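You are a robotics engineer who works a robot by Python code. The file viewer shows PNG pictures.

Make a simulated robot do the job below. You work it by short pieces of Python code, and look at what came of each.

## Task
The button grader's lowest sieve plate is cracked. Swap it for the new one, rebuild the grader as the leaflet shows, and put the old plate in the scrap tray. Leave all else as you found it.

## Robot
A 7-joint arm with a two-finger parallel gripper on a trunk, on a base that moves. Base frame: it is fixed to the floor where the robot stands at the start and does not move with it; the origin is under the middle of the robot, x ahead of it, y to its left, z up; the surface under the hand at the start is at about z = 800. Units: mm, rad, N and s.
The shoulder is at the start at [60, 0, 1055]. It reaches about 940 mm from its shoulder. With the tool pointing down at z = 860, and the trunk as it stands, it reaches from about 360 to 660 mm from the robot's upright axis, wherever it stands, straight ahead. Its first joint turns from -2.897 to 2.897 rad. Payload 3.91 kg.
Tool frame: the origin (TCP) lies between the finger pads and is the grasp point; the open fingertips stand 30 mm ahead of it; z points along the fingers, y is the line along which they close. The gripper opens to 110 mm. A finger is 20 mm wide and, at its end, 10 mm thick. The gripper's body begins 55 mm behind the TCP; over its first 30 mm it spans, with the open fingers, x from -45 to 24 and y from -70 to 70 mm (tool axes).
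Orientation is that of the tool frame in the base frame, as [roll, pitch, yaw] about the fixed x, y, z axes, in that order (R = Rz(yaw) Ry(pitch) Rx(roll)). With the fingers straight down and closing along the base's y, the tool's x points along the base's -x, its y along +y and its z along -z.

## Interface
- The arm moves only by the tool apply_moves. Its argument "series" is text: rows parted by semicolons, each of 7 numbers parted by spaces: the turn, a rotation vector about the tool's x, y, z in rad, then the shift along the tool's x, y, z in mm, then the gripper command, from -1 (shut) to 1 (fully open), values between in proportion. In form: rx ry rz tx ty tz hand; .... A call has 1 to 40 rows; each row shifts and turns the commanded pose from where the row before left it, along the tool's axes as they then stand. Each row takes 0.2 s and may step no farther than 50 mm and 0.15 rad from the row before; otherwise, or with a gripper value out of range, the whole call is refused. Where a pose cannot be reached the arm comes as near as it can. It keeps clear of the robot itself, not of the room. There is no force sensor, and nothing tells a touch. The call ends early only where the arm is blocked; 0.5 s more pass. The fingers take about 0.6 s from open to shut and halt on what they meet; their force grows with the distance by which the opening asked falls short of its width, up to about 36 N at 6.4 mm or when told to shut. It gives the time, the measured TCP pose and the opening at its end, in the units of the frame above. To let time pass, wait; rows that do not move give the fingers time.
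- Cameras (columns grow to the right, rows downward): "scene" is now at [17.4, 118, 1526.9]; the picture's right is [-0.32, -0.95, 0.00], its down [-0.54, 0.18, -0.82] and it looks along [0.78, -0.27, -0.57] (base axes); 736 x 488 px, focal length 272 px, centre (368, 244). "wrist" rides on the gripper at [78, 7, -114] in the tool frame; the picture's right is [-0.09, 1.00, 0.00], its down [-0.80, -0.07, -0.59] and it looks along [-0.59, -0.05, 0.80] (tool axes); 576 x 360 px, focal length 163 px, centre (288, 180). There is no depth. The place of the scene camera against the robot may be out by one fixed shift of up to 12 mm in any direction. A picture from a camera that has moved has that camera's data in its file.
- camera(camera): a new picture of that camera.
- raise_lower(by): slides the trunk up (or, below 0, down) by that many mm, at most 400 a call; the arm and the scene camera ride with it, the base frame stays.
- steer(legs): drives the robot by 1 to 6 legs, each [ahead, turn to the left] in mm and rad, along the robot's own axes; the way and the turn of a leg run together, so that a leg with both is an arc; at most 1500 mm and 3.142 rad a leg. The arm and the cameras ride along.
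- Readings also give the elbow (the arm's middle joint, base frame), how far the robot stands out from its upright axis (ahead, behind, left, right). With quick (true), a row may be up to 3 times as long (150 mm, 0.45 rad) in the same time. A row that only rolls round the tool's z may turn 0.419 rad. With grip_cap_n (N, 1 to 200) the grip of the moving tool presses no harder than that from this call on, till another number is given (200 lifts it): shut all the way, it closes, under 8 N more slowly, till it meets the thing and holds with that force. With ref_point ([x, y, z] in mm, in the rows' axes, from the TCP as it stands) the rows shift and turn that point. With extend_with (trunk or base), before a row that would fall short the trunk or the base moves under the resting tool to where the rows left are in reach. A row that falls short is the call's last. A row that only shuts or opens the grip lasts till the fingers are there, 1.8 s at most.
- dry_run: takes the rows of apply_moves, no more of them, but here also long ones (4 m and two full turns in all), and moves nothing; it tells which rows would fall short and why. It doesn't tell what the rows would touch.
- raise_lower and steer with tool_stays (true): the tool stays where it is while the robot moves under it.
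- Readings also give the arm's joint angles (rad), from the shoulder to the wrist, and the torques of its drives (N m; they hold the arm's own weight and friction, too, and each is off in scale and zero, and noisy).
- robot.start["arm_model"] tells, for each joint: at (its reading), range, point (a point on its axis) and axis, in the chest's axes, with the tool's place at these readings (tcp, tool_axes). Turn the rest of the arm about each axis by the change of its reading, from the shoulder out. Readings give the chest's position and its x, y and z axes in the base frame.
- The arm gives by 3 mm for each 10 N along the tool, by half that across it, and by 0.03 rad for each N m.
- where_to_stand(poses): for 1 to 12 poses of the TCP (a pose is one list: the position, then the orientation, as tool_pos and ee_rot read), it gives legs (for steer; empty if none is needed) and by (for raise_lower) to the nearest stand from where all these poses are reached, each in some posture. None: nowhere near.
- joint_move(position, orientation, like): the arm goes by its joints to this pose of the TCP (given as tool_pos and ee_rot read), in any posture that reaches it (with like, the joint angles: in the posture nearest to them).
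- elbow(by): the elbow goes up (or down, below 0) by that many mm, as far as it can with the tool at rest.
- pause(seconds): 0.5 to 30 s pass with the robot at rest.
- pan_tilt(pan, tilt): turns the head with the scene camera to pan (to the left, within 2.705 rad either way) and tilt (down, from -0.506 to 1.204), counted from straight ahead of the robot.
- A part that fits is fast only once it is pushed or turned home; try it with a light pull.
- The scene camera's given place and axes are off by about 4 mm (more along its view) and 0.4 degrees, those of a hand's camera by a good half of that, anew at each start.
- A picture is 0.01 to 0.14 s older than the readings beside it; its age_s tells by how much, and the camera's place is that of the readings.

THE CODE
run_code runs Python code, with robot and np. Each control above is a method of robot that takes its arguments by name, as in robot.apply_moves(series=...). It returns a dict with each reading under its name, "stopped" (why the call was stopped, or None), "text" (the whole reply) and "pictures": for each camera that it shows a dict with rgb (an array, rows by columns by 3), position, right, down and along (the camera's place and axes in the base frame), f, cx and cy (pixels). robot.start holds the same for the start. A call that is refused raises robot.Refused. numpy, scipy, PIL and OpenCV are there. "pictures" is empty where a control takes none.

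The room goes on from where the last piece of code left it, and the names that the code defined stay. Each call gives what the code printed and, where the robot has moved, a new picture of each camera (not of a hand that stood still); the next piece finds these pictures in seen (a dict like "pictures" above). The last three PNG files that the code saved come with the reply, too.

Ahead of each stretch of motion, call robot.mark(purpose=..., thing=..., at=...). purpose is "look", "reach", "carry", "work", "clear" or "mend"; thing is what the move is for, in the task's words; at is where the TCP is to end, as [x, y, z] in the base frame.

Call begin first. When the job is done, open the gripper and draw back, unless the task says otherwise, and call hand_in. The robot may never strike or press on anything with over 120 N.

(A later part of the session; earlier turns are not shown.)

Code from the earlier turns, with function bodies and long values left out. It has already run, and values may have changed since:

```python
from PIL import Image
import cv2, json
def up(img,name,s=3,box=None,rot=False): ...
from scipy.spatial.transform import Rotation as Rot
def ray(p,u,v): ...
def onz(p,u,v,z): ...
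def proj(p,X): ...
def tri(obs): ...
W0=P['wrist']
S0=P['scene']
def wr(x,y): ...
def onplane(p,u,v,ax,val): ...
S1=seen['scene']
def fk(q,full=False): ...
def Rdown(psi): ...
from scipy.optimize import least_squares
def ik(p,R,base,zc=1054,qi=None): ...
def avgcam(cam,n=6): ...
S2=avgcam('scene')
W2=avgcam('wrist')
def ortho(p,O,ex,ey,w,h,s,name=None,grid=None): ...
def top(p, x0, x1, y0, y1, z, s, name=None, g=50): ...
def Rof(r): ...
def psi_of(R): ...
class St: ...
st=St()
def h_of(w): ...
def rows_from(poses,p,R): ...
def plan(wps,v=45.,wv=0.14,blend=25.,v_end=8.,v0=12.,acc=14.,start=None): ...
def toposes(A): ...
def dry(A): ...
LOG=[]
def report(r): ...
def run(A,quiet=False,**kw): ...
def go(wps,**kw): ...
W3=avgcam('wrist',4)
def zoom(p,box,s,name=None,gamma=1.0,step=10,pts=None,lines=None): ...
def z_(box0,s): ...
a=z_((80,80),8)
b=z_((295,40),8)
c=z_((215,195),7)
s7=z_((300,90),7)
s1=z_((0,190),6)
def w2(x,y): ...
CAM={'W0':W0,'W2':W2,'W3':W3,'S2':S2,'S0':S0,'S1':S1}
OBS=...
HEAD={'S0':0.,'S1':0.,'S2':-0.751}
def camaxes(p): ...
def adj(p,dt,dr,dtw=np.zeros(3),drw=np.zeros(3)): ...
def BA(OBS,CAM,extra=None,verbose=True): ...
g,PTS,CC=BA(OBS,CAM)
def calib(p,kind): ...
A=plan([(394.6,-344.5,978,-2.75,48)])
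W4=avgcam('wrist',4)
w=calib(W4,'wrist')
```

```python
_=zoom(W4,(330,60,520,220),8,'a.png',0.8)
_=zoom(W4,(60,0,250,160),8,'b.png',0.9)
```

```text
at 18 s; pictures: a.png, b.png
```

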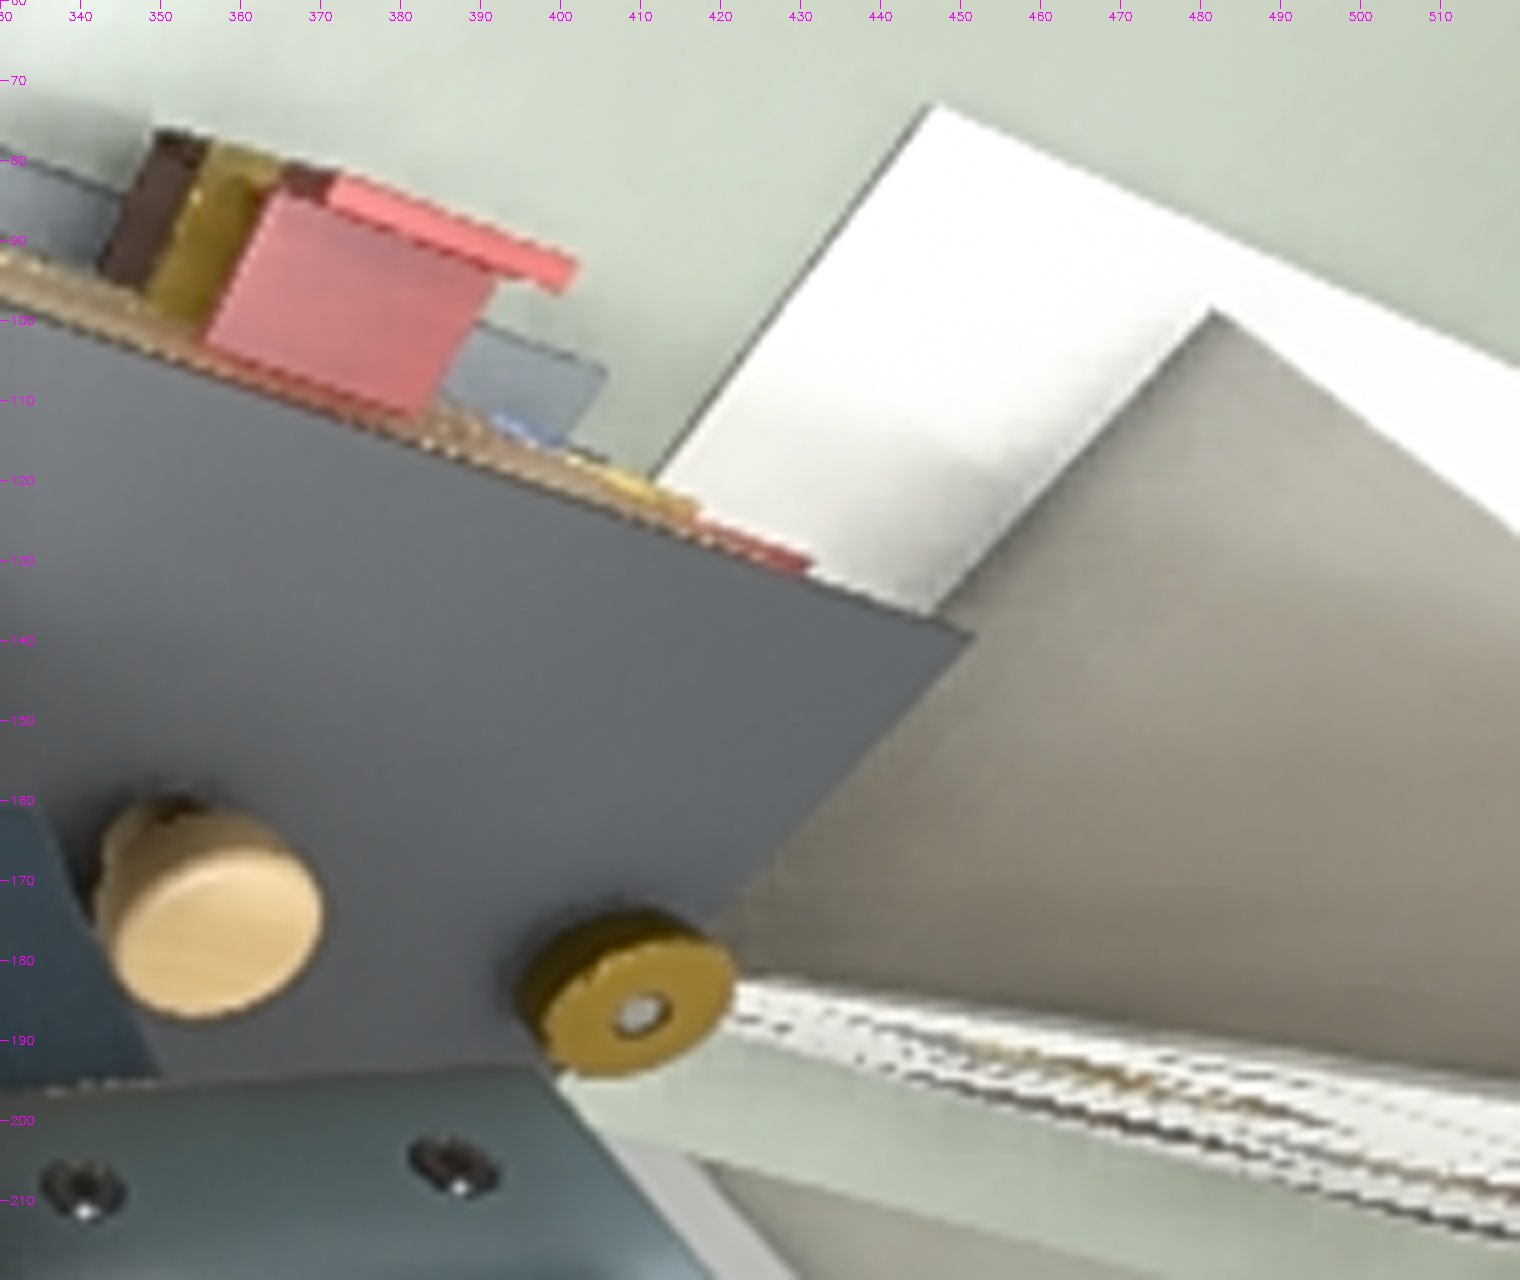

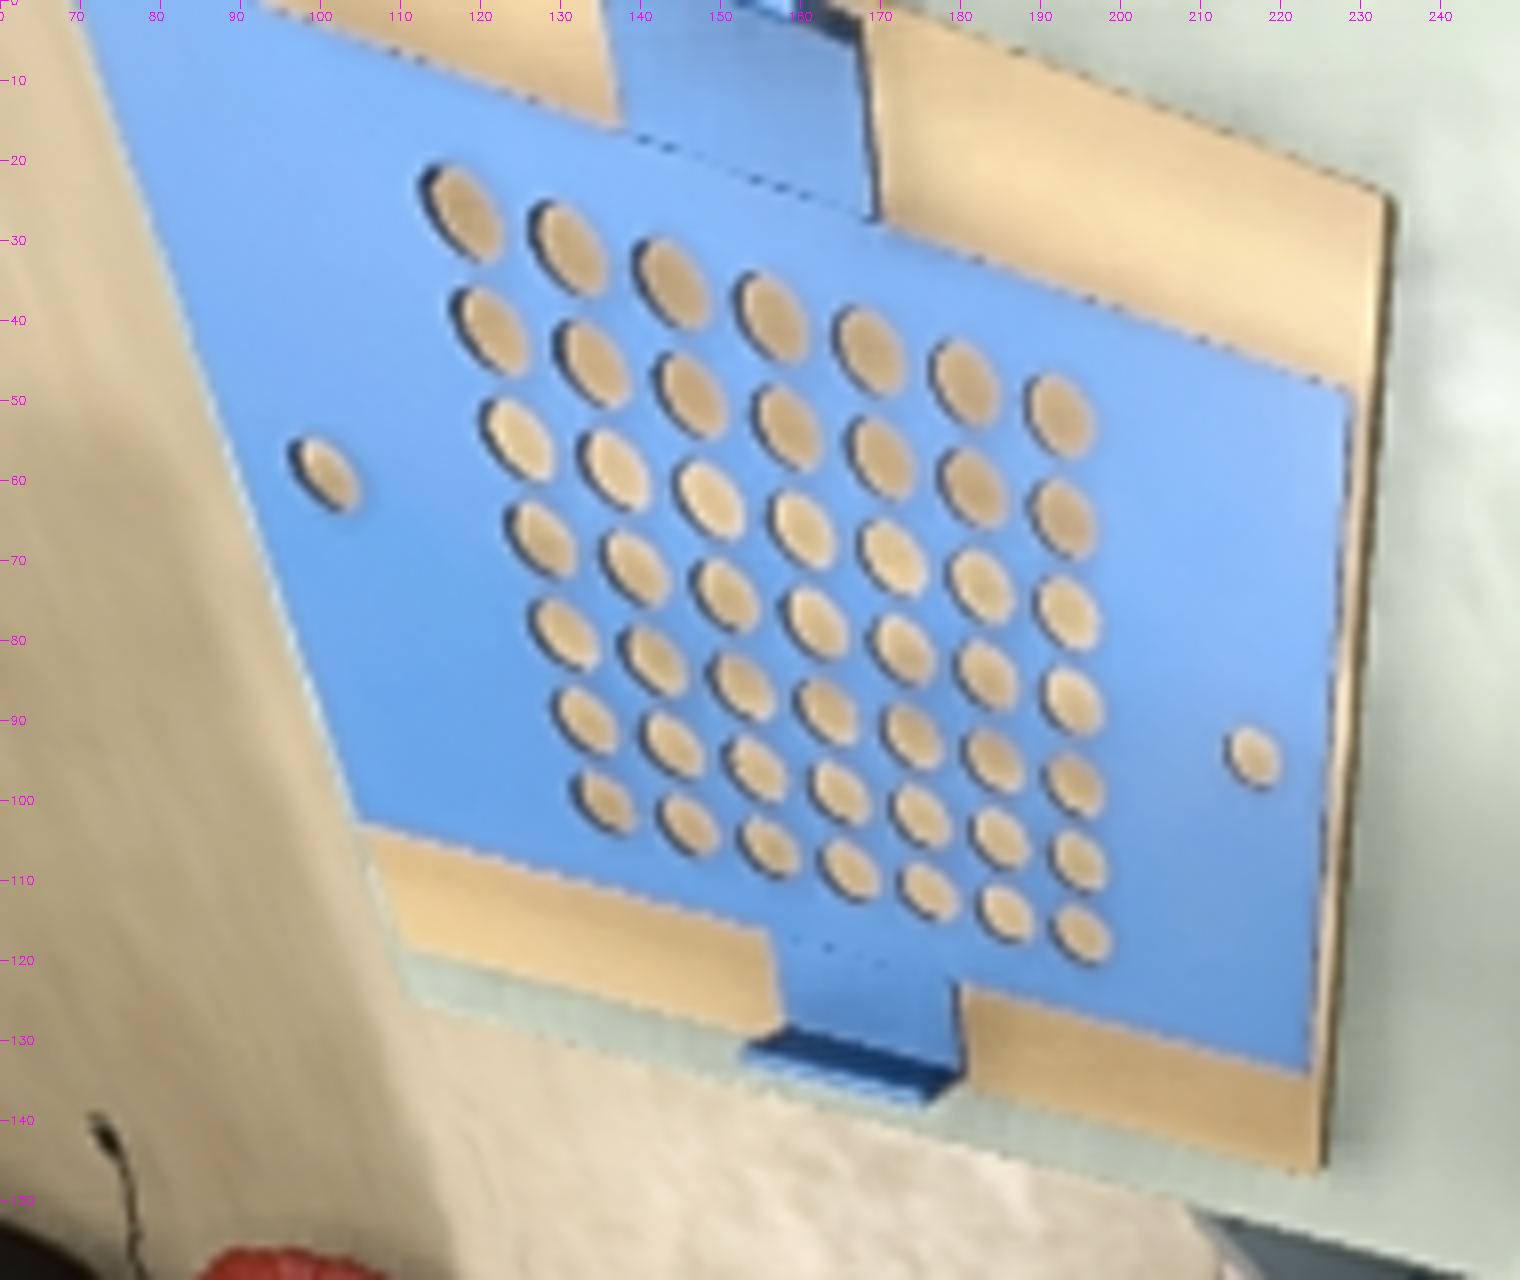

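```python
d=z_((190,20),7);e=z_((330,60),8);f_=z_((60,0),8)
CAM['W4']=W4
for n,uv in dict(rodL=d(698,946),rodR=e(640,1014),knob=e(218,935),lidNL=d(540,1163),lidFL=d(730,466),lidFR=e(976,636),baseNL=d(545,940),baseFL=d(698,311),redFL=d(724,441),redNL=d(549,1078),
   holeR=f_(1252,757),holeL=f_(324,474),newFR=f_(1350,392),newNR=f_(1312,1074),brdFR=f_(1384,198),brdNR=f_(1320,1168),brdNL=f_(396,945),tabNL=f_(412,1003)).items(): OBS[n]['W4']=uv
OBS['baseFR']={'W4':e(606,372),'W2':w2(632,998)}
OBS['redFR']={'W4':e(814,562),'W2':w2(395,897)}
OBS['redFLipL']={'W4':e(333,188),'S2':c(857,230)}
OBS['redFLipR']={'W4':e(570,276),'S2':c(930,185),'W3':b(838,1235)}
OBS['redFLipL']['W3']=b(936,1200)
OBS['newNL']={'W4':f_(358,822),'S2':c(248,1186),'W0':wr(597,790)}
def level(X,C,g):
    z=lambda *k:[X[a][2] for a in k]
    o=[]
    for grp in [('lidNL','lidNR','lidFR','lidFL'),('rodL','rodR'),('baseNL','baseNR','baseFL','baseFR'),('redNL','redNR','redFL','redFR'),('holeR','holeL','newFR','newNR','newNL'),('brdFR','brdNR','brdNL'),('tabNL','tabNR')]:
        v=np.array(z(*grp));o+=list((v-v.mean())/0.4)
    return o
g,PTS,CC=BA(OBS,CAM,level)
def toolpts(r_or_pic,pts,kind='raw'):
    return [st.p+st.R@np.array(x,float) for x in pts]
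# camera in tool frame
Rm=Rof(st.last);pm=np.array(st.last['tool_pos'])
w=calib(W4,'wrist');print('cam in tool',Rm.T@(np.array(W4['position'])-pm),Rm.T@(w['position']-pm))
hw=st.last['width']/2
tips=[pm+Rm@np.array([x,s*y,30.]) for x in(-10,10) for s in(-1,1) for y in (hw,hw+10)]
_=zoom(w,(225,120,355,210),11,'a.png',0.7,pts=tips+[PTS['rodL']])
```

```text
g [-1.18 -1.63 -1.44 -0.58  2.38  2.37 -1.27  1.57 -0.9   6.86 -7.2  -3.19  1.63  2.27 -1.9 ]
{'W0': [0.0, 0.0, 1.0, 1.8, -0.0, 1.0], 'W2': [-0.0, 0.2, -0.1, -1.0, 1.4, 0.6], 'W3': [-0.2, -0.3, 0.4, -1.1, -0.0, -1.9], 'S2': [0.1, 0.1, 0.1, -0.9, -1.0, 0.7], 'S0': [-0.1, -0.1, -0.2, 0.1, 0.9, 0.5], 'S1': [0.1, 0.0, 0.1, -0.6, -0.3, -0.5], 'W4': [0.1, 0.0, -1.3, -2.1, -0.7, 0.0]}
lidNL [ 329.78 -332.02  917.57] {'W0': 0.6, 'W3': 0.2, 'S2': 0.2, 'S1': 0.4, 'W4': 0.2}
lidNR [ 331.79 -515.54  917.48] {'W0': 0.2, 'W3': 0.1, 'S2': 0.2, 'W2': 0.2}
lidFR [ 455.45 -513.9   917.44] {'W0': 0.1, 'S2': 0.1, 'W2': 0.0, 'W4': 0.0}
lidFL [ 452.33 -329.81  917.39] {'W0': 0.2, 'W3': 0.5, 'S2': 0.2, 'W4': 0.3}
rodR [ 393.38 -500.66  932.76] {'W0': 0.2, 'S2': 0.1, 'W2': 0.7, 'W4': 0.4}
rodL [ 391.18 -344.44  932.64] {'W3': 0.1, 'S2': 0.2, 'W4': 0.1}
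knob [ 392.51 -422.51  942.57] {'W0': 0.2, 'W3': 0.3, 'S2': 0.1, 'W4': 0.1}
baseNL [ 315.94 -324.57  803.94] {'W0': 0.4, 'W3': 0.1, 'S2': 0.4, 'S1': 0.1, 'W4': 0.3}
baseNR [ 319.22 -523.25  803.87] {'W3': 0.2, 'S2': 0.2, 'W2': 0.2, 'W0': 0.1}
baseFL [ 465.08 -322.46  803.85] {'W0': 0.7, 'S2': 0.3, 'W4': 0.3}
redNL [ 329.25 -331.65  886.61] {'W0': 0.3, 'W3': 0.0, 'S2': 0.9, 'S1': 0.3, 'W4': 0.5}
redNR [ 332.24 -515.93  886.13] {'W0': 0.3, 'W3': 0.6, 'S2': 0.4, 'W2': 0.5}
yelNL [ 328.96 -331.46  857.97] {'W0': 0.3, 'W3': 0.1, 'S2': 0.5, 'S1': 0.3}
yelNR [ 332.09 -515.9   857.57] {'W3': 0.2, 'W2': 0.2, 'W0': 0.1}
bluNL [ 329.18 -331.47  830.17] {'W0': 0.2, 'W3': 0.0, 'S2': 0.3, 'S1': 0.3}
bluNR [ 331.61 -515.79  829.49] {'W3': 0.1, 'W2': 0.1}
redFL [ 452.19 -329.72  886.5 ] {'W0': 0.2, 'S2': 0.3, 'W4': 0.2}
redLipL [ 307.95 -405.85  901.05] {'W0': 0.0, 'W3': 0.4, 'S2': 1.3}
redLipR [ 307.94 -442.74  901.37] {'W0': 0.3, 'W3': 0.0, 'S2': 0.7}
holeR [ 394.81 -224.52  804.97] {'W0': 0.2, 'W3': 0.1, 'S2': 0.3, 'S0': 0.3, 'W4': 0.1}
holeL [392.34 -67.54 804.97] {'W0': 0.1, 'S2': 0.2, 'S0': 0.3, 'W4': 0.1}
newFR [ 457.17 -237.64  805.13] {'W0': 0.4, 'W3': 0.3, 'S2': 0.5, 'W4': 0.3}
newNR [ 332.67 -239.8   804.75] {'W0': 0.5, 'W3': 0.2, 'S2': 0.6, 'W4': 0.4}
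brdFR [ 483.61 -239.84  800.89] {'W0': 0.5, 'W3': 0.1, 'S2': 0.4, 'W4': 0.2}
brdNR [ 306.31 -242.99  800.24] {'W0': 0.6, 'W3': 0.6, 'S2': 0.1, 'W4': 0.6}
brdNL [303.31 -52.22 801.01] {'W0': 0.5, 'S2': 0.3, 'S0': 0.3, 'W4': 1.2}
leafBL [ 333.93 -551.68  800.62] {'W0': 0.3, 'W3': 0.8, 'S2': 0.4, 'W2': 0.3, 'S1': 0.4}
leafTL [ 487.84 -553.28 1061.07] {'W0': 0.0, 'S2': 0.0}
tabNL [284.5  -41.95 792.83] {'W0': 0.4, 'S2': 0.7, 'S0': 0.1, 'W4': 0.3}
tabNR [  286.63 -1072.62   792.82] {'W3': 0.5, 'S2': 0.6, 'S0': 0.1, 'S1': 0.1}
trayNR [ 619.04 -312.84  813.44] {'W3': 0.3, 'S2': 0.4, 'S0': 0.2}
trayNL [616.69 -80.74 813.6 ] {'W3': 0.3, 'S2': 0.8, 'S0': 0.7}
baseFR [ 468.3  -520.1   804.17] {'W4': 0.5, 'W2': 0.5}
redFR [ 455.06 -514.27  886.38] {'W4': 0.2, 'W2': 0.5}
redFLipL [ 476.09 -403.94  901.03] {'W4': 0.1, 'S2': 0.3, 'W3': 0.1}
redFLipR [ 475.98 -431.68  911.82] {'W4': 0.8, 'S2': 2.5, 'W3': 6.1}
newNL [329.49 -54.29 804.98] {'W4': 0.1, 'S2': 0.3, 'W0': 0.2}
cam in tool [  77.56    5.55 -113.95] [  79.82    4.56 -114.15]
at 18 s; pictures: a.png
```

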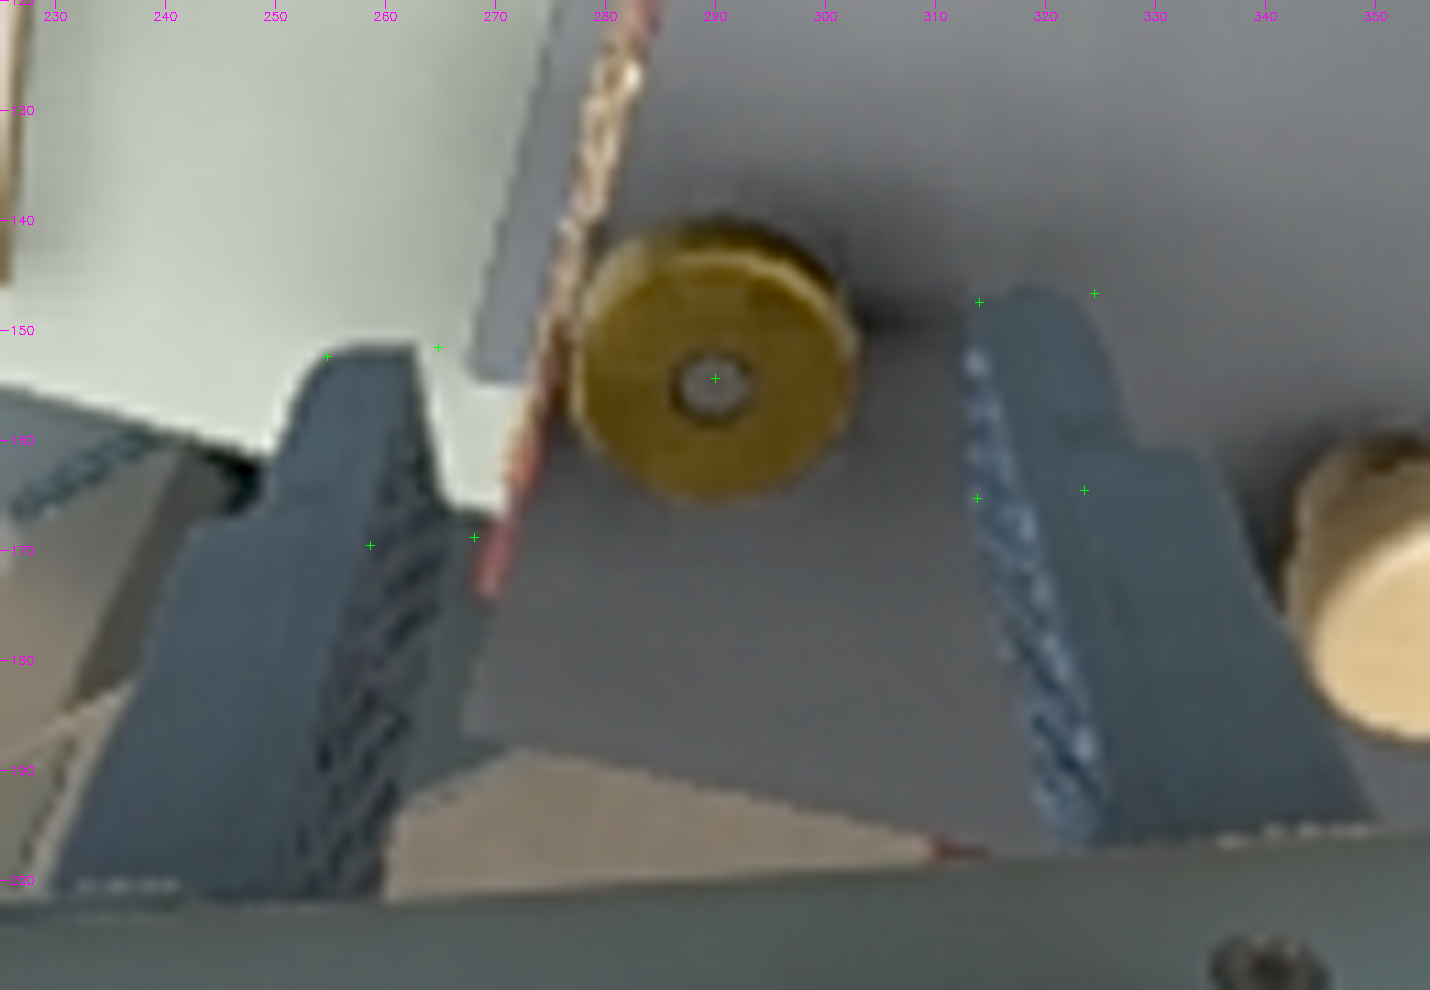

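```python
def avgcam(cam,n=4):
    rs=[robot.camera(camera=cam) for i in range(n)]
    p=dict(rs[-1]['pictures'][cam]);p['rgb']=np.clip(np.mean([q['pictures'][cam]['rgb'].astype(float) for q in rs],0)+.5,0,255).astype(np.uint8)
    p['rd']={k:v for k,v in rs[-1].items() if k!='pictures'};return p
Wx=avgcam('wrist');rd=Wx['rd'];print(rd['text']);print(Wx['position'],W4['position'])
Rm=Rof(rd);pm=np.array(rd['tool_pos'])
np.set_printoptions(precision=4)
print('cam in tool',Rm.T@(np.array(Wx['position'])-pm));print(Rm.T@camaxes(Wx))
R0=Rof(robot.start);print(R0.T@(np.array(W0['position'])-robot.start['tool_pos']));print(R0.T@camaxes(W0))
np.set_printoptions(precision=2)
w=calib(Wx,'wrist');hw=rd['width']/2
tips=[pm+Rm@np.array([x,s*y,30.]) for x in(-10,10) for s in(-1,1) for y in (hw,hw+10)]
print(proj(w,tips))
```

```text
taken
[ 467.1 -319.5 1090.5] [ 467.1 -319.5 1090.5]
Traceback (most recent call last):
  File "code15", line 7, in <module>
    Rm=Rof(rd);pm=np.array(rd['tool_pos'])
  File "code8", line 2, in Rof
    def Rof(r): return Rot.from_euler('xyz',r['ee_rot']).as_matrix()
                                            ~^^^^^^^^^^
KeyError: 'ee_rot'
at 18 s; pictures: none, as the robot has not moved
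```

```python
np.set_printoptions(precision=4)
for nm,Wp,rr in [('W0',W0,robot.start),('W3',W3,LOG[0][3]),('W4',W4,LOG[1][3])]:
    R0=Rof(rr);print(nm,R0.T@(np.array(Wp['position'])-rr['tool_pos']),Rot.from_matrix(R0.T@camaxes(Wp)).as_rotvec())
    p_,R_=fk(np.array(rr['joint angles']));Rc=np.array(rr['chest axes'])
    print('   fk',Rc@p_+rr['chest position'],'read',rr['tool_pos'],Rot.from_matrix((Rc@R_)@R0.T).as_rotvec())
print(st.last['pictures'].keys(), {k:v['position'] for k,v in st.last['pictures'].items()})
np.set_printoptions(precision=2)
rr=robot.dry_run(series='0 0 0 0 0 0 0');print(rr)
```

```text
W0 [  78.2741    7.3432 -114.0902] [-0.4806 -0.5239  1.5994]
   fk [ 340.7697 -222.8952 1023.5596] read [340.7, -221.9, 1023.6] [ 0.0015  0.0012 -0.0029]
W3 [  78.382     7.9432 -113.9437] [-0.4807 -0.5253  1.5956]
   fk [ 186.7909  -44.2185 1010.4749] read [264.7, -528.5, 1009.5] [-0.0008  0.0007  1.4965]
W4 [  77.5564    5.5481 -113.9541] [-0.4812 -0.526   1.597 ]
   fk [ 13.1962  97.4957 976.9114] read [393.4, -343.6, 976.4] [-0.0005  0.0012  1.493 ]
dict_keys([]) {}
{'stopped': None, 'text': 'every row is in reach', 'every row is in reach': '', 'pictures': {}}
at 18 s; pictures: scene, wrist
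```

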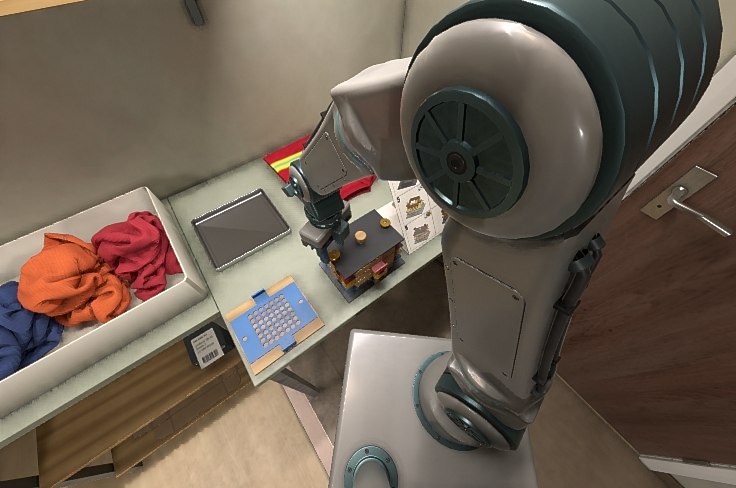

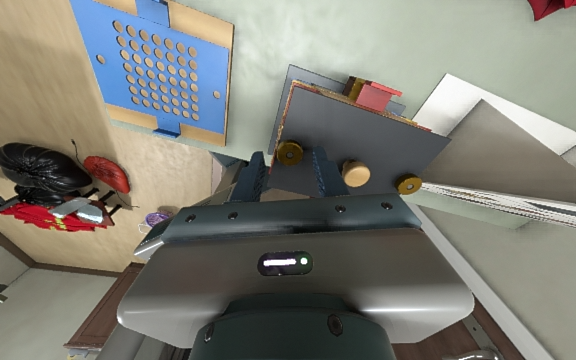

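```python
MT=np.array([78.1,7.0,-114.0]);MR=Rot.from_rotvec([-0.4808,-0.5251,1.5973]).as_matrix()
def tcp_of(W):
    R=camaxes(W)@MR.T
    U,_,Vt=np.linalg.svd(R);R=U@Vt
    return np.array(W['position'])-R@MT,R
for nm,Wp,rr in [('W0',W0,robot.start),('W3',W3,LOG[0][3]),('W4',W4,LOG[1][3])]:
    p_,R_=fk(np.array(rr['joint angles']));Rc=np.array(rr['chest axes']).T
    print(nm,tcp_of(Wp)[0],'fk',Rc@p_+rr['chest position'],'read',rr['tool_pos'],Rot.from_matrix(tcp_of(Wp)[1]@Rdown(psi_of(tcp_of(Wp)[1])).T).as_rotvec()*1000,psi_of(tcp_of(Wp)[1]))
OBS['redFLipR'].pop('W3')
def BA2(OBS,CAM,extra=None,verbose=True,sig=0.25):
    names=list(OBS);cams=list(CAM)
    X0=np.array([tri([(CAM[k],*uv) for k,uv in OBS[n].items()])[0] for n in names])
    def unpack(x):
        g=x[:16];pc=x[16:16+6*len(cams)].reshape(-1,6);X=x[16+6*len(cams):].reshape(-1,3)
        C={}
        for i,k in enumerate(cams):
            if k[0]=='W': C[k]=adj(CAM[k],g[0:3],g[3:6]/1000,pc[i,:3],pc[i,3:]/1000);C[k]['f']=CAM[k]['f']+g[15]
            else: C[k]=adj(CAM[k],g[6:9],g[9:12]/1000,pc[i,:3]+Rot.from_euler('z',HEAD.get(k,-0.751)).apply(g[12:15]),pc[i,3:]/1000)
        return g,pc,X,C
    def f(x):
        g,pc,X,C=unpack(x);res=[]
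        for j,n in enumerate(names):
            for k,uv in OBS[n].items(): res.append((proj(C[k],X[j])-uv)/0.4)
        res=np.concatenate(res)
        pri=np.r_[g[0:3]/2.5,g[3:6]/5,g[6:9]/4,g[9:12]/7,g[12:15]/6,g[15]/0.5,(pc/[sig,sig,sig,1,1,1]).ravel()]
        fing=[]
        for k,y,uv in [('W4',-23.9,(262.7,151.4)),('W4',23.9,(312.7,147.1)),('W3',39.9,(330.4,145.0)),('W0',-55,(231.9,154.2))]:
            p_,R_=tcp_of(CAM[k]);cc=adj(CAM[k],g[0:3],g[3:6]/1000);cc['f']=CAM[k]['f']+g[15]
            fing.append((proj(cc,p_+R_@[10,y,30.])-uv)/[0.5,1.5])
        if verbose=='x': print(fing)
        f.fing=np.array(fing)
        ex=extra(dict(zip(names,X)),C,g) if extra else []
        return np.r_[res,pri,ex,np.ravel(fing)]
    s=least_squares(f,np.r_[np.zeros(16+6*len(cams)),X0.ravel()],loss='soft_l1',f_scale=2)
    g,pc,X,C=unpack(s.x);f(s.x)
    if verbose:
        print('g',g,'fing',(f.fing*[.5,1.5]).round(1).tolist());print(dict(zip(cams,pc.round(1).tolist())))
        for j,n in enumerate(names): print(n,X[j],{k:round(float(np.linalg.norm(proj(C[k],X[j])-uv)),1) for k,uv in OBS[n].items()})
    return g,dict(zip(names,X)),C
g,PTS,CC=BA2(OBS,CAM,level)
def calib(p,kind):
    if kind=='wrist':
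        q=adj(p,g[0:3],g[3:6]/1000);q['f']=p['f']+g[15];return q
    return adj(p,g[6:9],g[9:12]/1000,Rot.from_euler('z',-0.751).apply(g[12:15]))
```

```text
W0 [ 340.41 -221.54 1023.61] fk [ 340.77 -222.9  1023.56] read [340.7, -221.9, 1023.6] [-0.36 -0.05 -0.  ] 2.870980572270322e-07
W3 [ 264.95 -527.52 1009.46] fk [ 265.5  -527.83 1010.4 ] read [264.7, -528.5, 1009.5] [-5.8  -1.58 -0.01] -0.4980601664954216
W4 [ 392.25 -342.46  976.42] fk [ 393.49 -343.89  976.8 ] read [393.4, -343.6, 976.4] [ 2.28 -0.35  0.  ] -2.7515333822108214
g [-1.39 -1.88 -0.76 -0.74  3.74  2.09 -0.89 -0.69 -1.33  5.82 -9.02 -3.86  1.82  1.33 -4.74  0.01] fing [[0.6, 1.0], [-0.2, 1.3], [-1.0, 2.0], [0.2, 0.8]]
{'W0': [-0.1, 0.0, 0.6, 0.3, -0.2, 0.3], 'W2': [-0.1, 0.1, -0.1, 0.0, 1.0, 0.5], 'W3': [0.0, -0.1, 0.1, -0.6, -0.3, -1.0], 'S2': [0.1, 0.0, 0.0, -0.2, -1.0, 0.3], 'S0': [-0.0, -0.1, -0.0, -0.1, 0.8, -0.2], 'S1': [0.0, -0.0, 0.0, -0.0, -0.1, -0.1], 'W4': [0.1, -0.0, -0.5, -0.9, -0.8, 0.2]}
lidNL [ 329.62 -332.04  917.47] {'W0': 0.6, 'W3': 0.1, 'S2': 0.3, 'S1': 0.4, 'W4': 0.1}
lidNR [ 331.93 -515.11  917.28] {'W0': 0.2, 'W3': 0.1, 'S2': 0.2, 'W2': 0.1}
lidFR [ 455.44 -513.55  917.43] {'W0': 0.3, 'S2': 0.2, 'W2': 0.1, 'W4': 0.2}
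lidFL [ 451.99 -329.67  917.28] {'W0': 0.1, 'W3': 0.3, 'S2': 0.1, 'W4': 0.2}
rodR [ 393.4  -500.31  932.71] {'W0': 0.3, 'S2': 0.0, 'W2': 0.8, 'W4': 0.2}
rodL [ 390.84 -344.42  932.58] {'W3': 0.1, 'S2': 0.1, 'W4': 0.0}
knob [ 392.33 -422.32  942.42] {'W0': 0.3, 'W3': 0.2, 'S2': 0.1, 'W4': 0.1}
baseNL [ 315.89 -324.54  804.11] {'W0': 0.3, 'W3': 0.2, 'S2': 0.4, 'S1': 0.1, 'W4': 0.3}
baseNR [ 319.39 -522.76  803.97] {'W3': 0.1, 'S2': 0.2, 'W2': 0.2, 'W0': 0.1}
baseFL [ 464.79 -322.34  803.99] {'W0': 0.7, 'S2': 0.4, 'W4': 0.3}
redNL [ 329.11 -331.64  886.6 ] {'W0': 0.4, 'W3': 0.0, 'S2': 1.0, 'S1': 0.3, 'W4': 0.5}
redNR [ 332.39 -515.48  886.04] {'W0': 0.2, 'W3': 0.6, 'S2': 0.4, 'W2': 0.6}
yelNL [ 328.89 -331.41  857.98] {'W0': 0.3, 'W3': 0.2, 'S2': 0.5, 'S1': 0.3}
yelNR [ 332.26 -515.46  857.44] {'W3': 0.2, 'W2': 0.1, 'W0': 0.1}
bluNL [ 329.12 -331.41  830.28] {'W0': 0.1, 'W3': 0.0, 'S2': 0.3, 'S1': 0.3}
bluNR [ 332.04 -515.26  829.15] {'W3': 0.1, 'W2': 0.1}
redFL [ 451.89 -329.64  886.46] {'W0': 0.1, 'S2': 0.2, 'W4': 0.1}
redLipL [ 308.05 -405.66  900.76] {'W0': 0.0, 'W3': 0.4, 'S2': 1.3}
redLipR [ 308.07 -442.48  901.09] {'W0': 0.3, 'W3': 0.1, 'S2': 0.7}
holeR [ 394.48 -224.64  805.46] {'W0': 0.1, 'W3': 0.0, 'S2': 0.3, 'S0': 0.2, 'W4': 0.1}
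holeL [392.01 -68.08 805.52] {'W0': 0.2, 'S2': 0.2, 'S0': 0.2, 'W4': 0.1}
newFR [ 456.73 -237.62  805.62] {'W0': 0.4, 'W3': 0.3, 'S2': 0.4, 'W4': 0.2}
newNR [ 332.48 -240.02  805.24] {'W0': 0.4, 'W3': 0.3, 'S2': 0.6, 'W4': 0.4}
brdFR [ 483.16 -239.73  801.27] {'W0': 0.6, 'W3': 0.2, 'S2': 0.3, 'W4': 0.1}
brdNR [ 306.22 -243.2   800.63] {'W0': 0.5, 'W3': 0.7, 'S2': 0.1, 'W4': 0.6}
brdNL [303.24 -52.97 801.4 ] {'W0': 0.8, 'S2': 0.3, 'S0': 0.3, 'W4': 1.5}
leafBL [ 334.16 -551.18  800.61] {'W0': 0.3, 'W3': 0.7, 'S2': 0.4, 'W2': 0.2, 'S1': 0.4}
leafTL [ 487.56 -552.81 1060.39] {'W0': 0.0, 'S2': 0.0}
tabNL [284.53 -42.71 793.4 ] {'W0': 0.7, 'S2': 0.8, 'S0': 0.2, 'W4': 0.5}
tabNR [  287.5  -1068.94   793.38] {'W3': 0.5, 'S2': 0.4, 'S0': 0.3, 'S1': 0.2}
trayNR [ 618.13 -312.31  813.91] {'W3': 0.2, 'S2': 0.4, 'S0': 0.2}
trayNL [615.41 -80.86 814.38] {'W3': 0.3, 'S2': 0.9, 'S0': 0.8}
baseFR [ 468.31 -519.69  804.36] {'W4': 0.6, 'W2': 0.5}
redFR [ 455.07 -513.94  886.46] {'W4': 0.2, 'W2': 0.5}
redFLipL [ 475.88 -403.7   901.07] {'W4': 0.2, 'S2': 0.4, 'W3': 0.2}
redFLipR [ 476.59 -439.02  901.05] {'W4': 0.1, 'S2': 0.3}
newNL [329.34 -55.06 805.54] {'W4': 0.2, 'S2': 0.2, 'W0': 0.2}
at 18 s; pictures: none, as the robot has not moved
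```

```python
def true_pose():
    return tcp_of(robot.camera(camera='wrist')['pictures']['wrist'])
def sync(show=True):
    p,R=true_pose()
    if show: print('true',p,'minus cmd',p-st.p,'rot',(Rot.from_matrix(R@st.R.T).as_rotvec()*1000).round(1))
    st.p,st.R=p,R;ps=psi_of(R);st.psi=ps+2*np.pi*np.round((st.psi-ps)/(2*np.pi))
def chk():
    p,R=true_pose();print('true',p,'minus cmd',p-st.p,'rot',(Rot.from_matrix(R@st.R.T).as_rotvec()*1000).round(1));return p,R
def grip(w,**kw):
    r=robot.apply_moves(series='0 0 0 0 0 0 %.4f'%h_of(w),**kw);st.w=w;st.last=r;print('grip ->',r['width'],'t',r['time_s'],r['stopped']);return r
def roll(dpsi,step=0.38,first=0.2):
    # pure roll rows, psi about base z (tool z points down)
    n=int(np.ceil(abs(dpsi)/step))+1;wts=np.ones(n);wts[0]=wts[-1]=0.5;d=wts/wts.sum()*dpsi
    r=robot.apply_moves(series=';'.join('0 0 %.5f 0 0 0 %.4f'%(-x,h_of(st.w)) for x in d))
    st.R=st.R@Rot.from_euler('z',-dpsi).as_matrix();st.psi+=dpsi;st.last=r;report(r);return r
RL=np.array([390.9,-344.4]);RR=np.array([393.3,-500.4])
sync()
robot.mark(purpose="reach",thing="left nut of the grader",at=[*RL,950.5])
go([(*RL,965,-2.75,44),(*RL,950.5,-2.75,42)],v=15,v_end=5,blend=5)
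chk()
W5=avgcam('wrist');_=zoom(calib(W5,'wrist'),(225,120,355,210),11,'a.png',0.7,pts=[PTS['rodL']])
```

```text
true [ 392.25 -342.46  976.42] minus cmd [-2.35  2.04 -1.58] rot [ 2.3 -0.4 -1.5]
t=19.3 cmd [ 390.9 -344.4  950.5] psi -2.750 | err [ 2.4 -1.1  1.1] rot(mrad) [-4.  4. -2.] w 42.9 stopped None
   q [-0.979, 0.284, -0.19, 2.199, 0.077, 0.668, 2.74] tq [-0.57, -12.72, -0.09, -4.38, -0.15, -0.08, 0.11] elbow [149.0, -346.2, 1409.9] chest z 1054.9
true [ 392.68 -345.12  951.48] minus cmd [ 1.78 -0.72  0.98] rot [-6.1  5.8 -0.2]
at 19 s; pictures: scene, wrist, a.png
```

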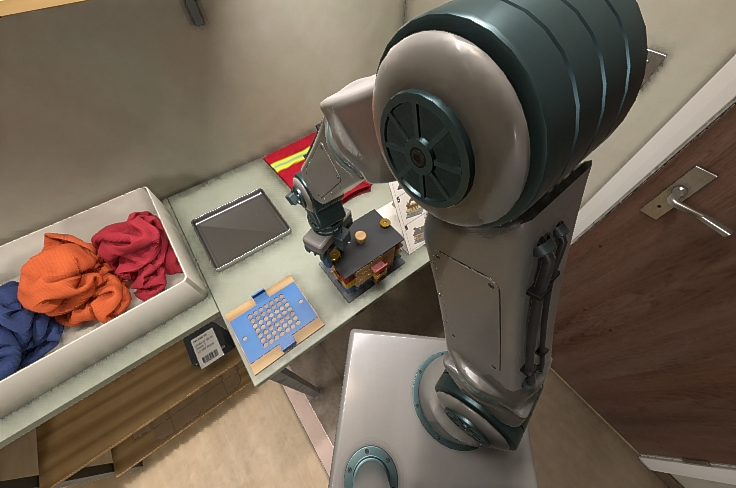

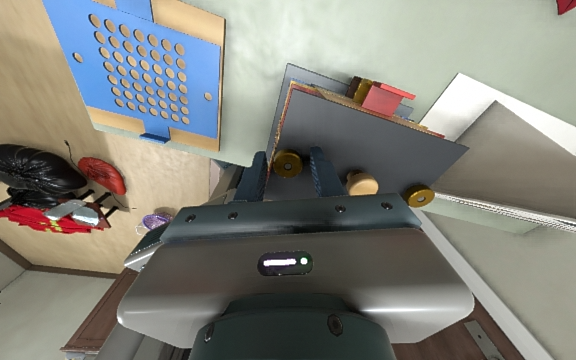

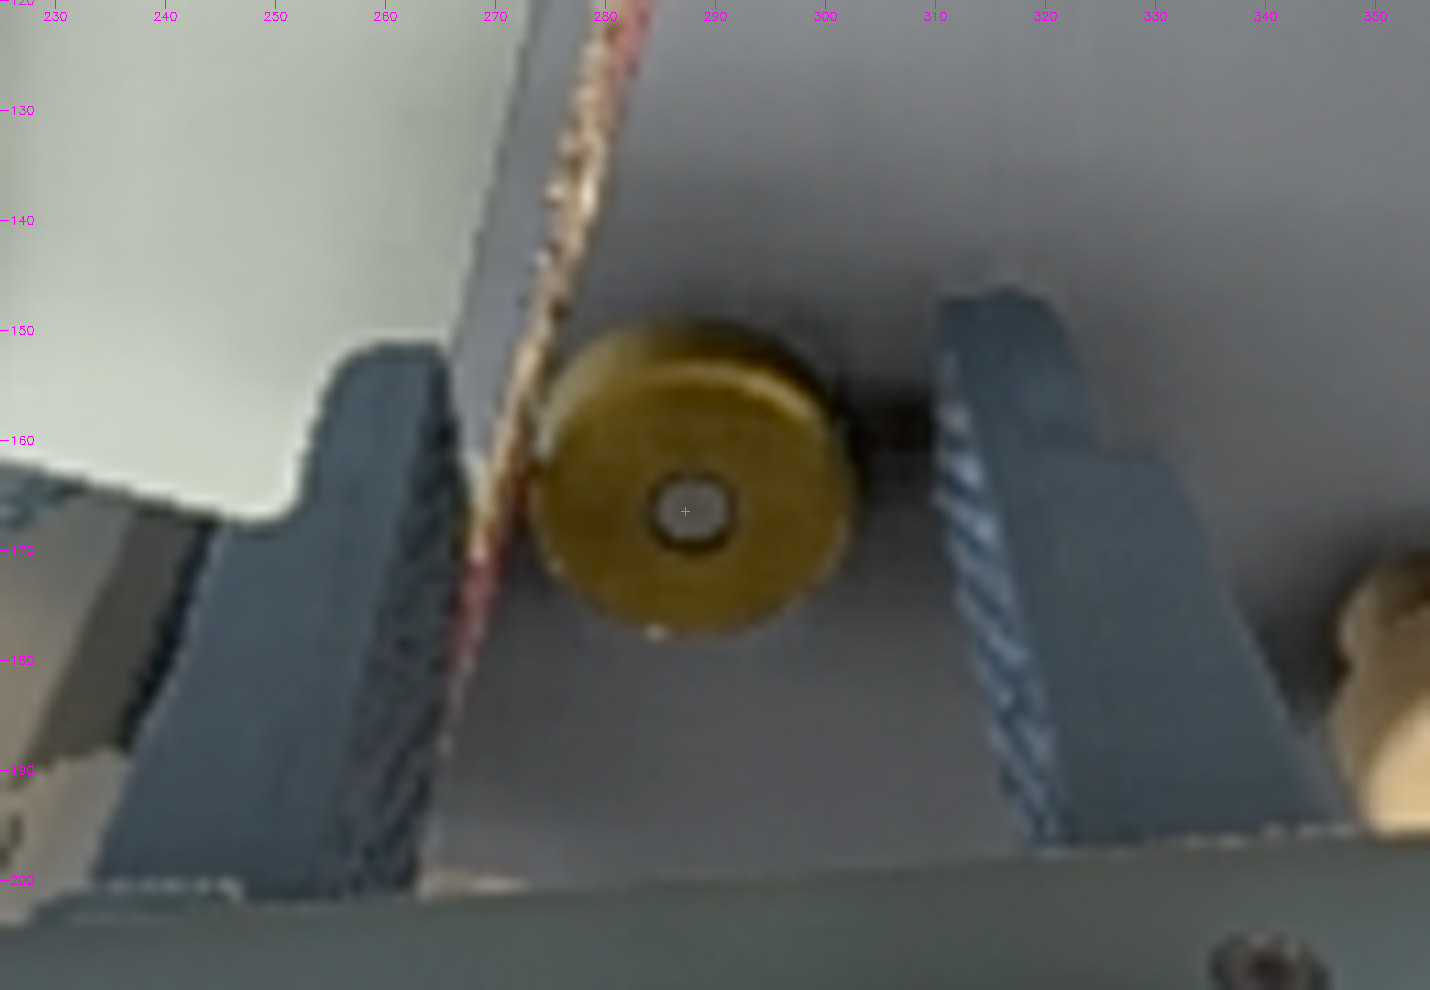

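```python
def nudge(d,dpsi=0,w=None,n=1,**kw):
    # shift the real pose by d (base axes); the belief of the command moves along
    w=st.w if w is None else w
    A=[np.r_[st.p+np.array(d,float)*(i+1)/n,st.psi+dpsi*(i+1)/n,w] for i in range(n)]
    return run(A,**kw)
# belief back to the persistent command
st.p=np.array([392.4,-345.0,951.4]);st.R=Rdown(-2.75);st.psi=-2.75
nudge([-1.5,0.6,-0.9],w=36)
p,R=chk()
print('off axis',p[:2]-RL)
if np.linalg.norm(p[:2]-RL)<1.2:
    grip(0);chk()
    robot.mark(purpose="work",thing="unscrew the left nut",at=[*RL,951])
    roll(1.5);chk()
    W6=avgcam('wrist');_=zoom(calib(W6,'wrist'),(225,120,355,210),11,'a.png',0.7,pts=[PTS[k] for k in('rodL','lidNL','lidFL','knob')])
```

```text
t=20.0 cmd [ 390.9 -344.4  950.5] psi -2.750 | err [ 2.  -1.   2.2] rot(mrad) [-4.  2. -3.] w 35.9 stopped None
   q [-0.981, 0.281, -0.188, 2.203, 0.079, 0.665, 2.74] tq [0.67, -13.44, -0.18, -3.71, -0.27, 0.44, 0.0] elbow [147.2, -346.7, 1409.6] chest z 1054.8
true [ 390.66 -344.77  951.98] minus cmd [-0.24 -0.37  1.48] rot [-3.9  2.5 -4.1]
off axis [-0.24 -0.37]
grip -> 24.9 t 20.6 None
true [ 390.32 -344.93  950.73] minus cmd [-0.58 -0.53  0.23] rot [-2.5  2.2  5.5]
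t=22.0 cmd [ 390.9 -344.4  950.5] psi -1.250 | err [-0.2 -0.3  2.4] rot(mrad) [-1. -1. -6.] w 24.9 stopped None
   q [-0.719, 0.274, 0.105, 2.21, -0.047, 0.66, 1.365] tq [0.46, -12.63, 0.43, -4.13, -0.19, -0.18, 0.05] elbow [149.4, -369.2, 1409.8] chest z 1054.8
true [ 390.26 -344.25  951.2 ] minus cmd [-0.64  0.15  0.7 ] rot [ 0.3 -1.2 -3.5]
at 22 s; pictures: scene, wrist, a.png
```

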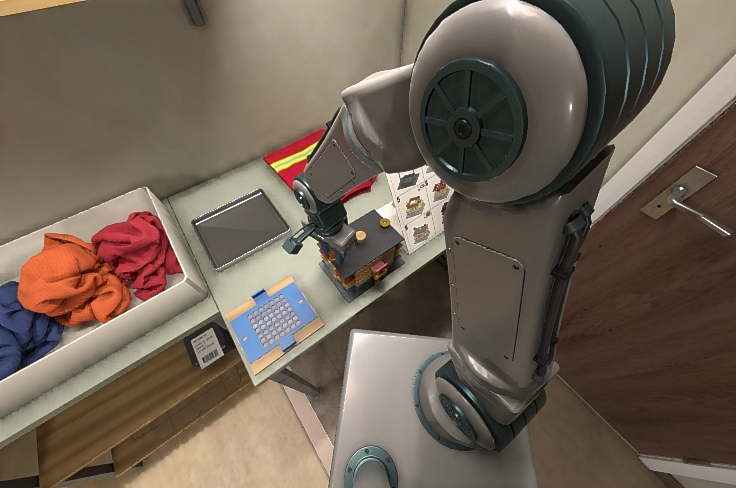

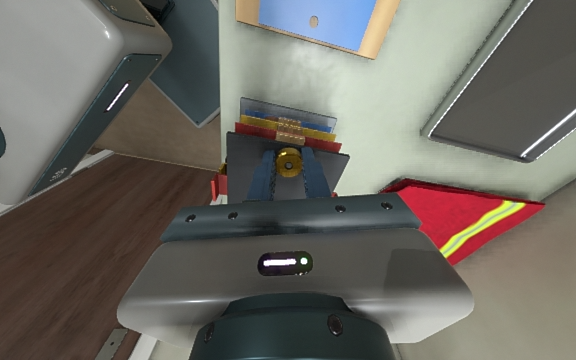

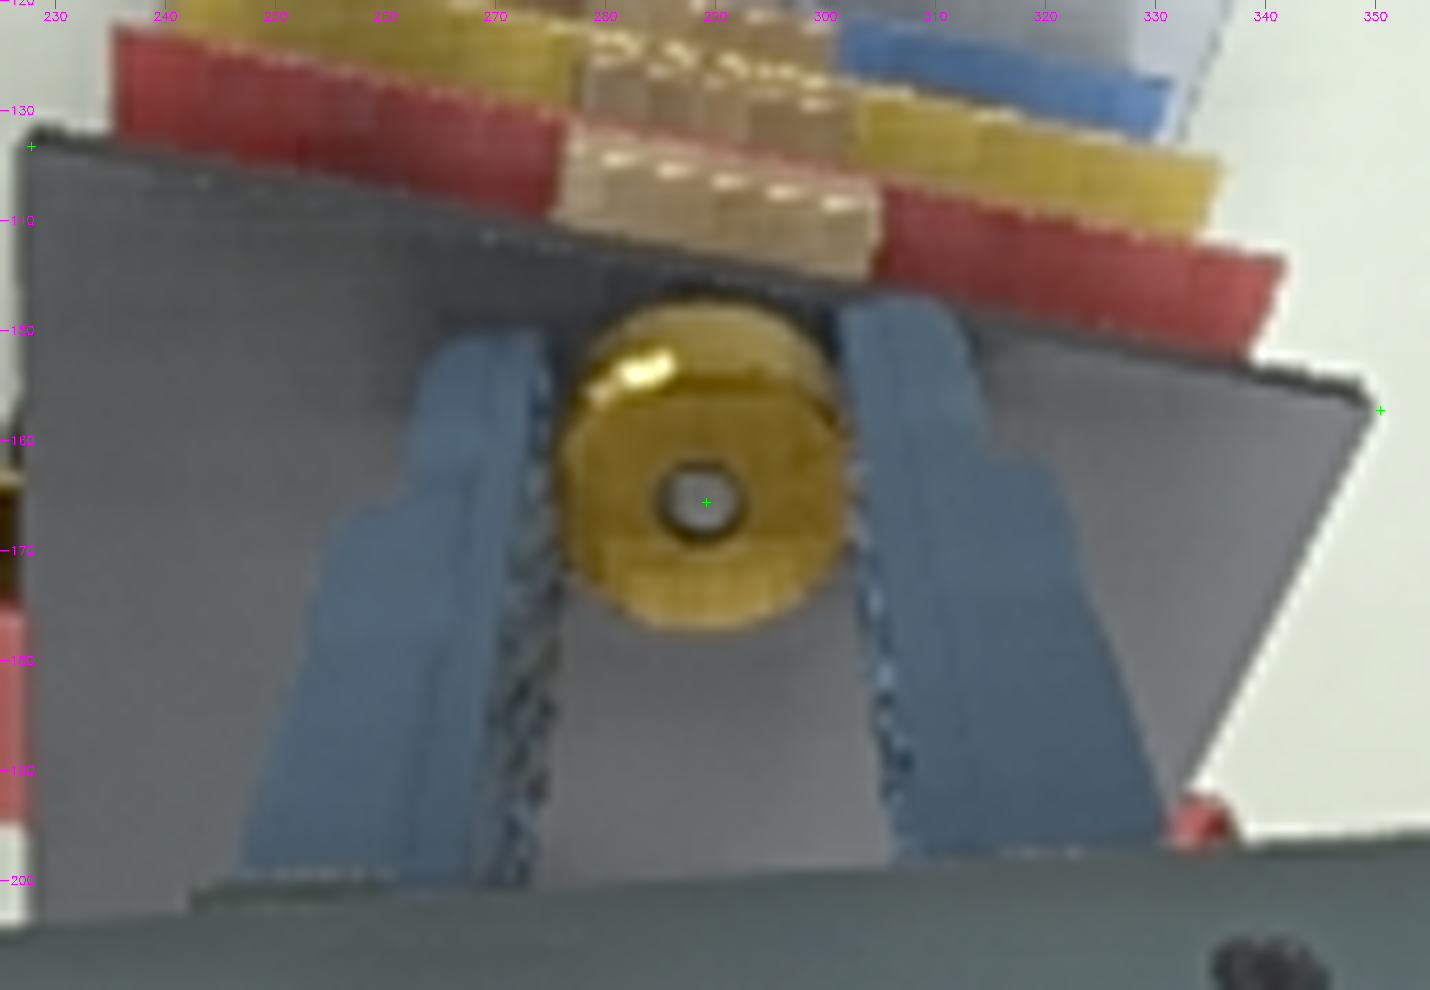

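```python
O=PTS['leafTL'];ey=PTS['leafBL']-PTS['leafTL'];Hh=np.linalg.norm(ey);ey=ey/Hh;ex=np.array([0.005,-1,0])
print(Hh)
ims=[ortho(CC[k],O+ey*205,ex,ey,150,100,6) for k in('W3','W2','S2','S1')]
Image.fromarray(np.vstack([np.hstack(ims[:2]),np.hstack(ims[2:])])).save('a.png')
ims=[ortho(CC[k],O,ex,ey,430,305,3) for k in('W0','S2')]
Image.fromarray(np.vstack(ims)).save('b.png')
```

```text
301.70061045497715
at 22 s; pictures: a.png, b.png
```

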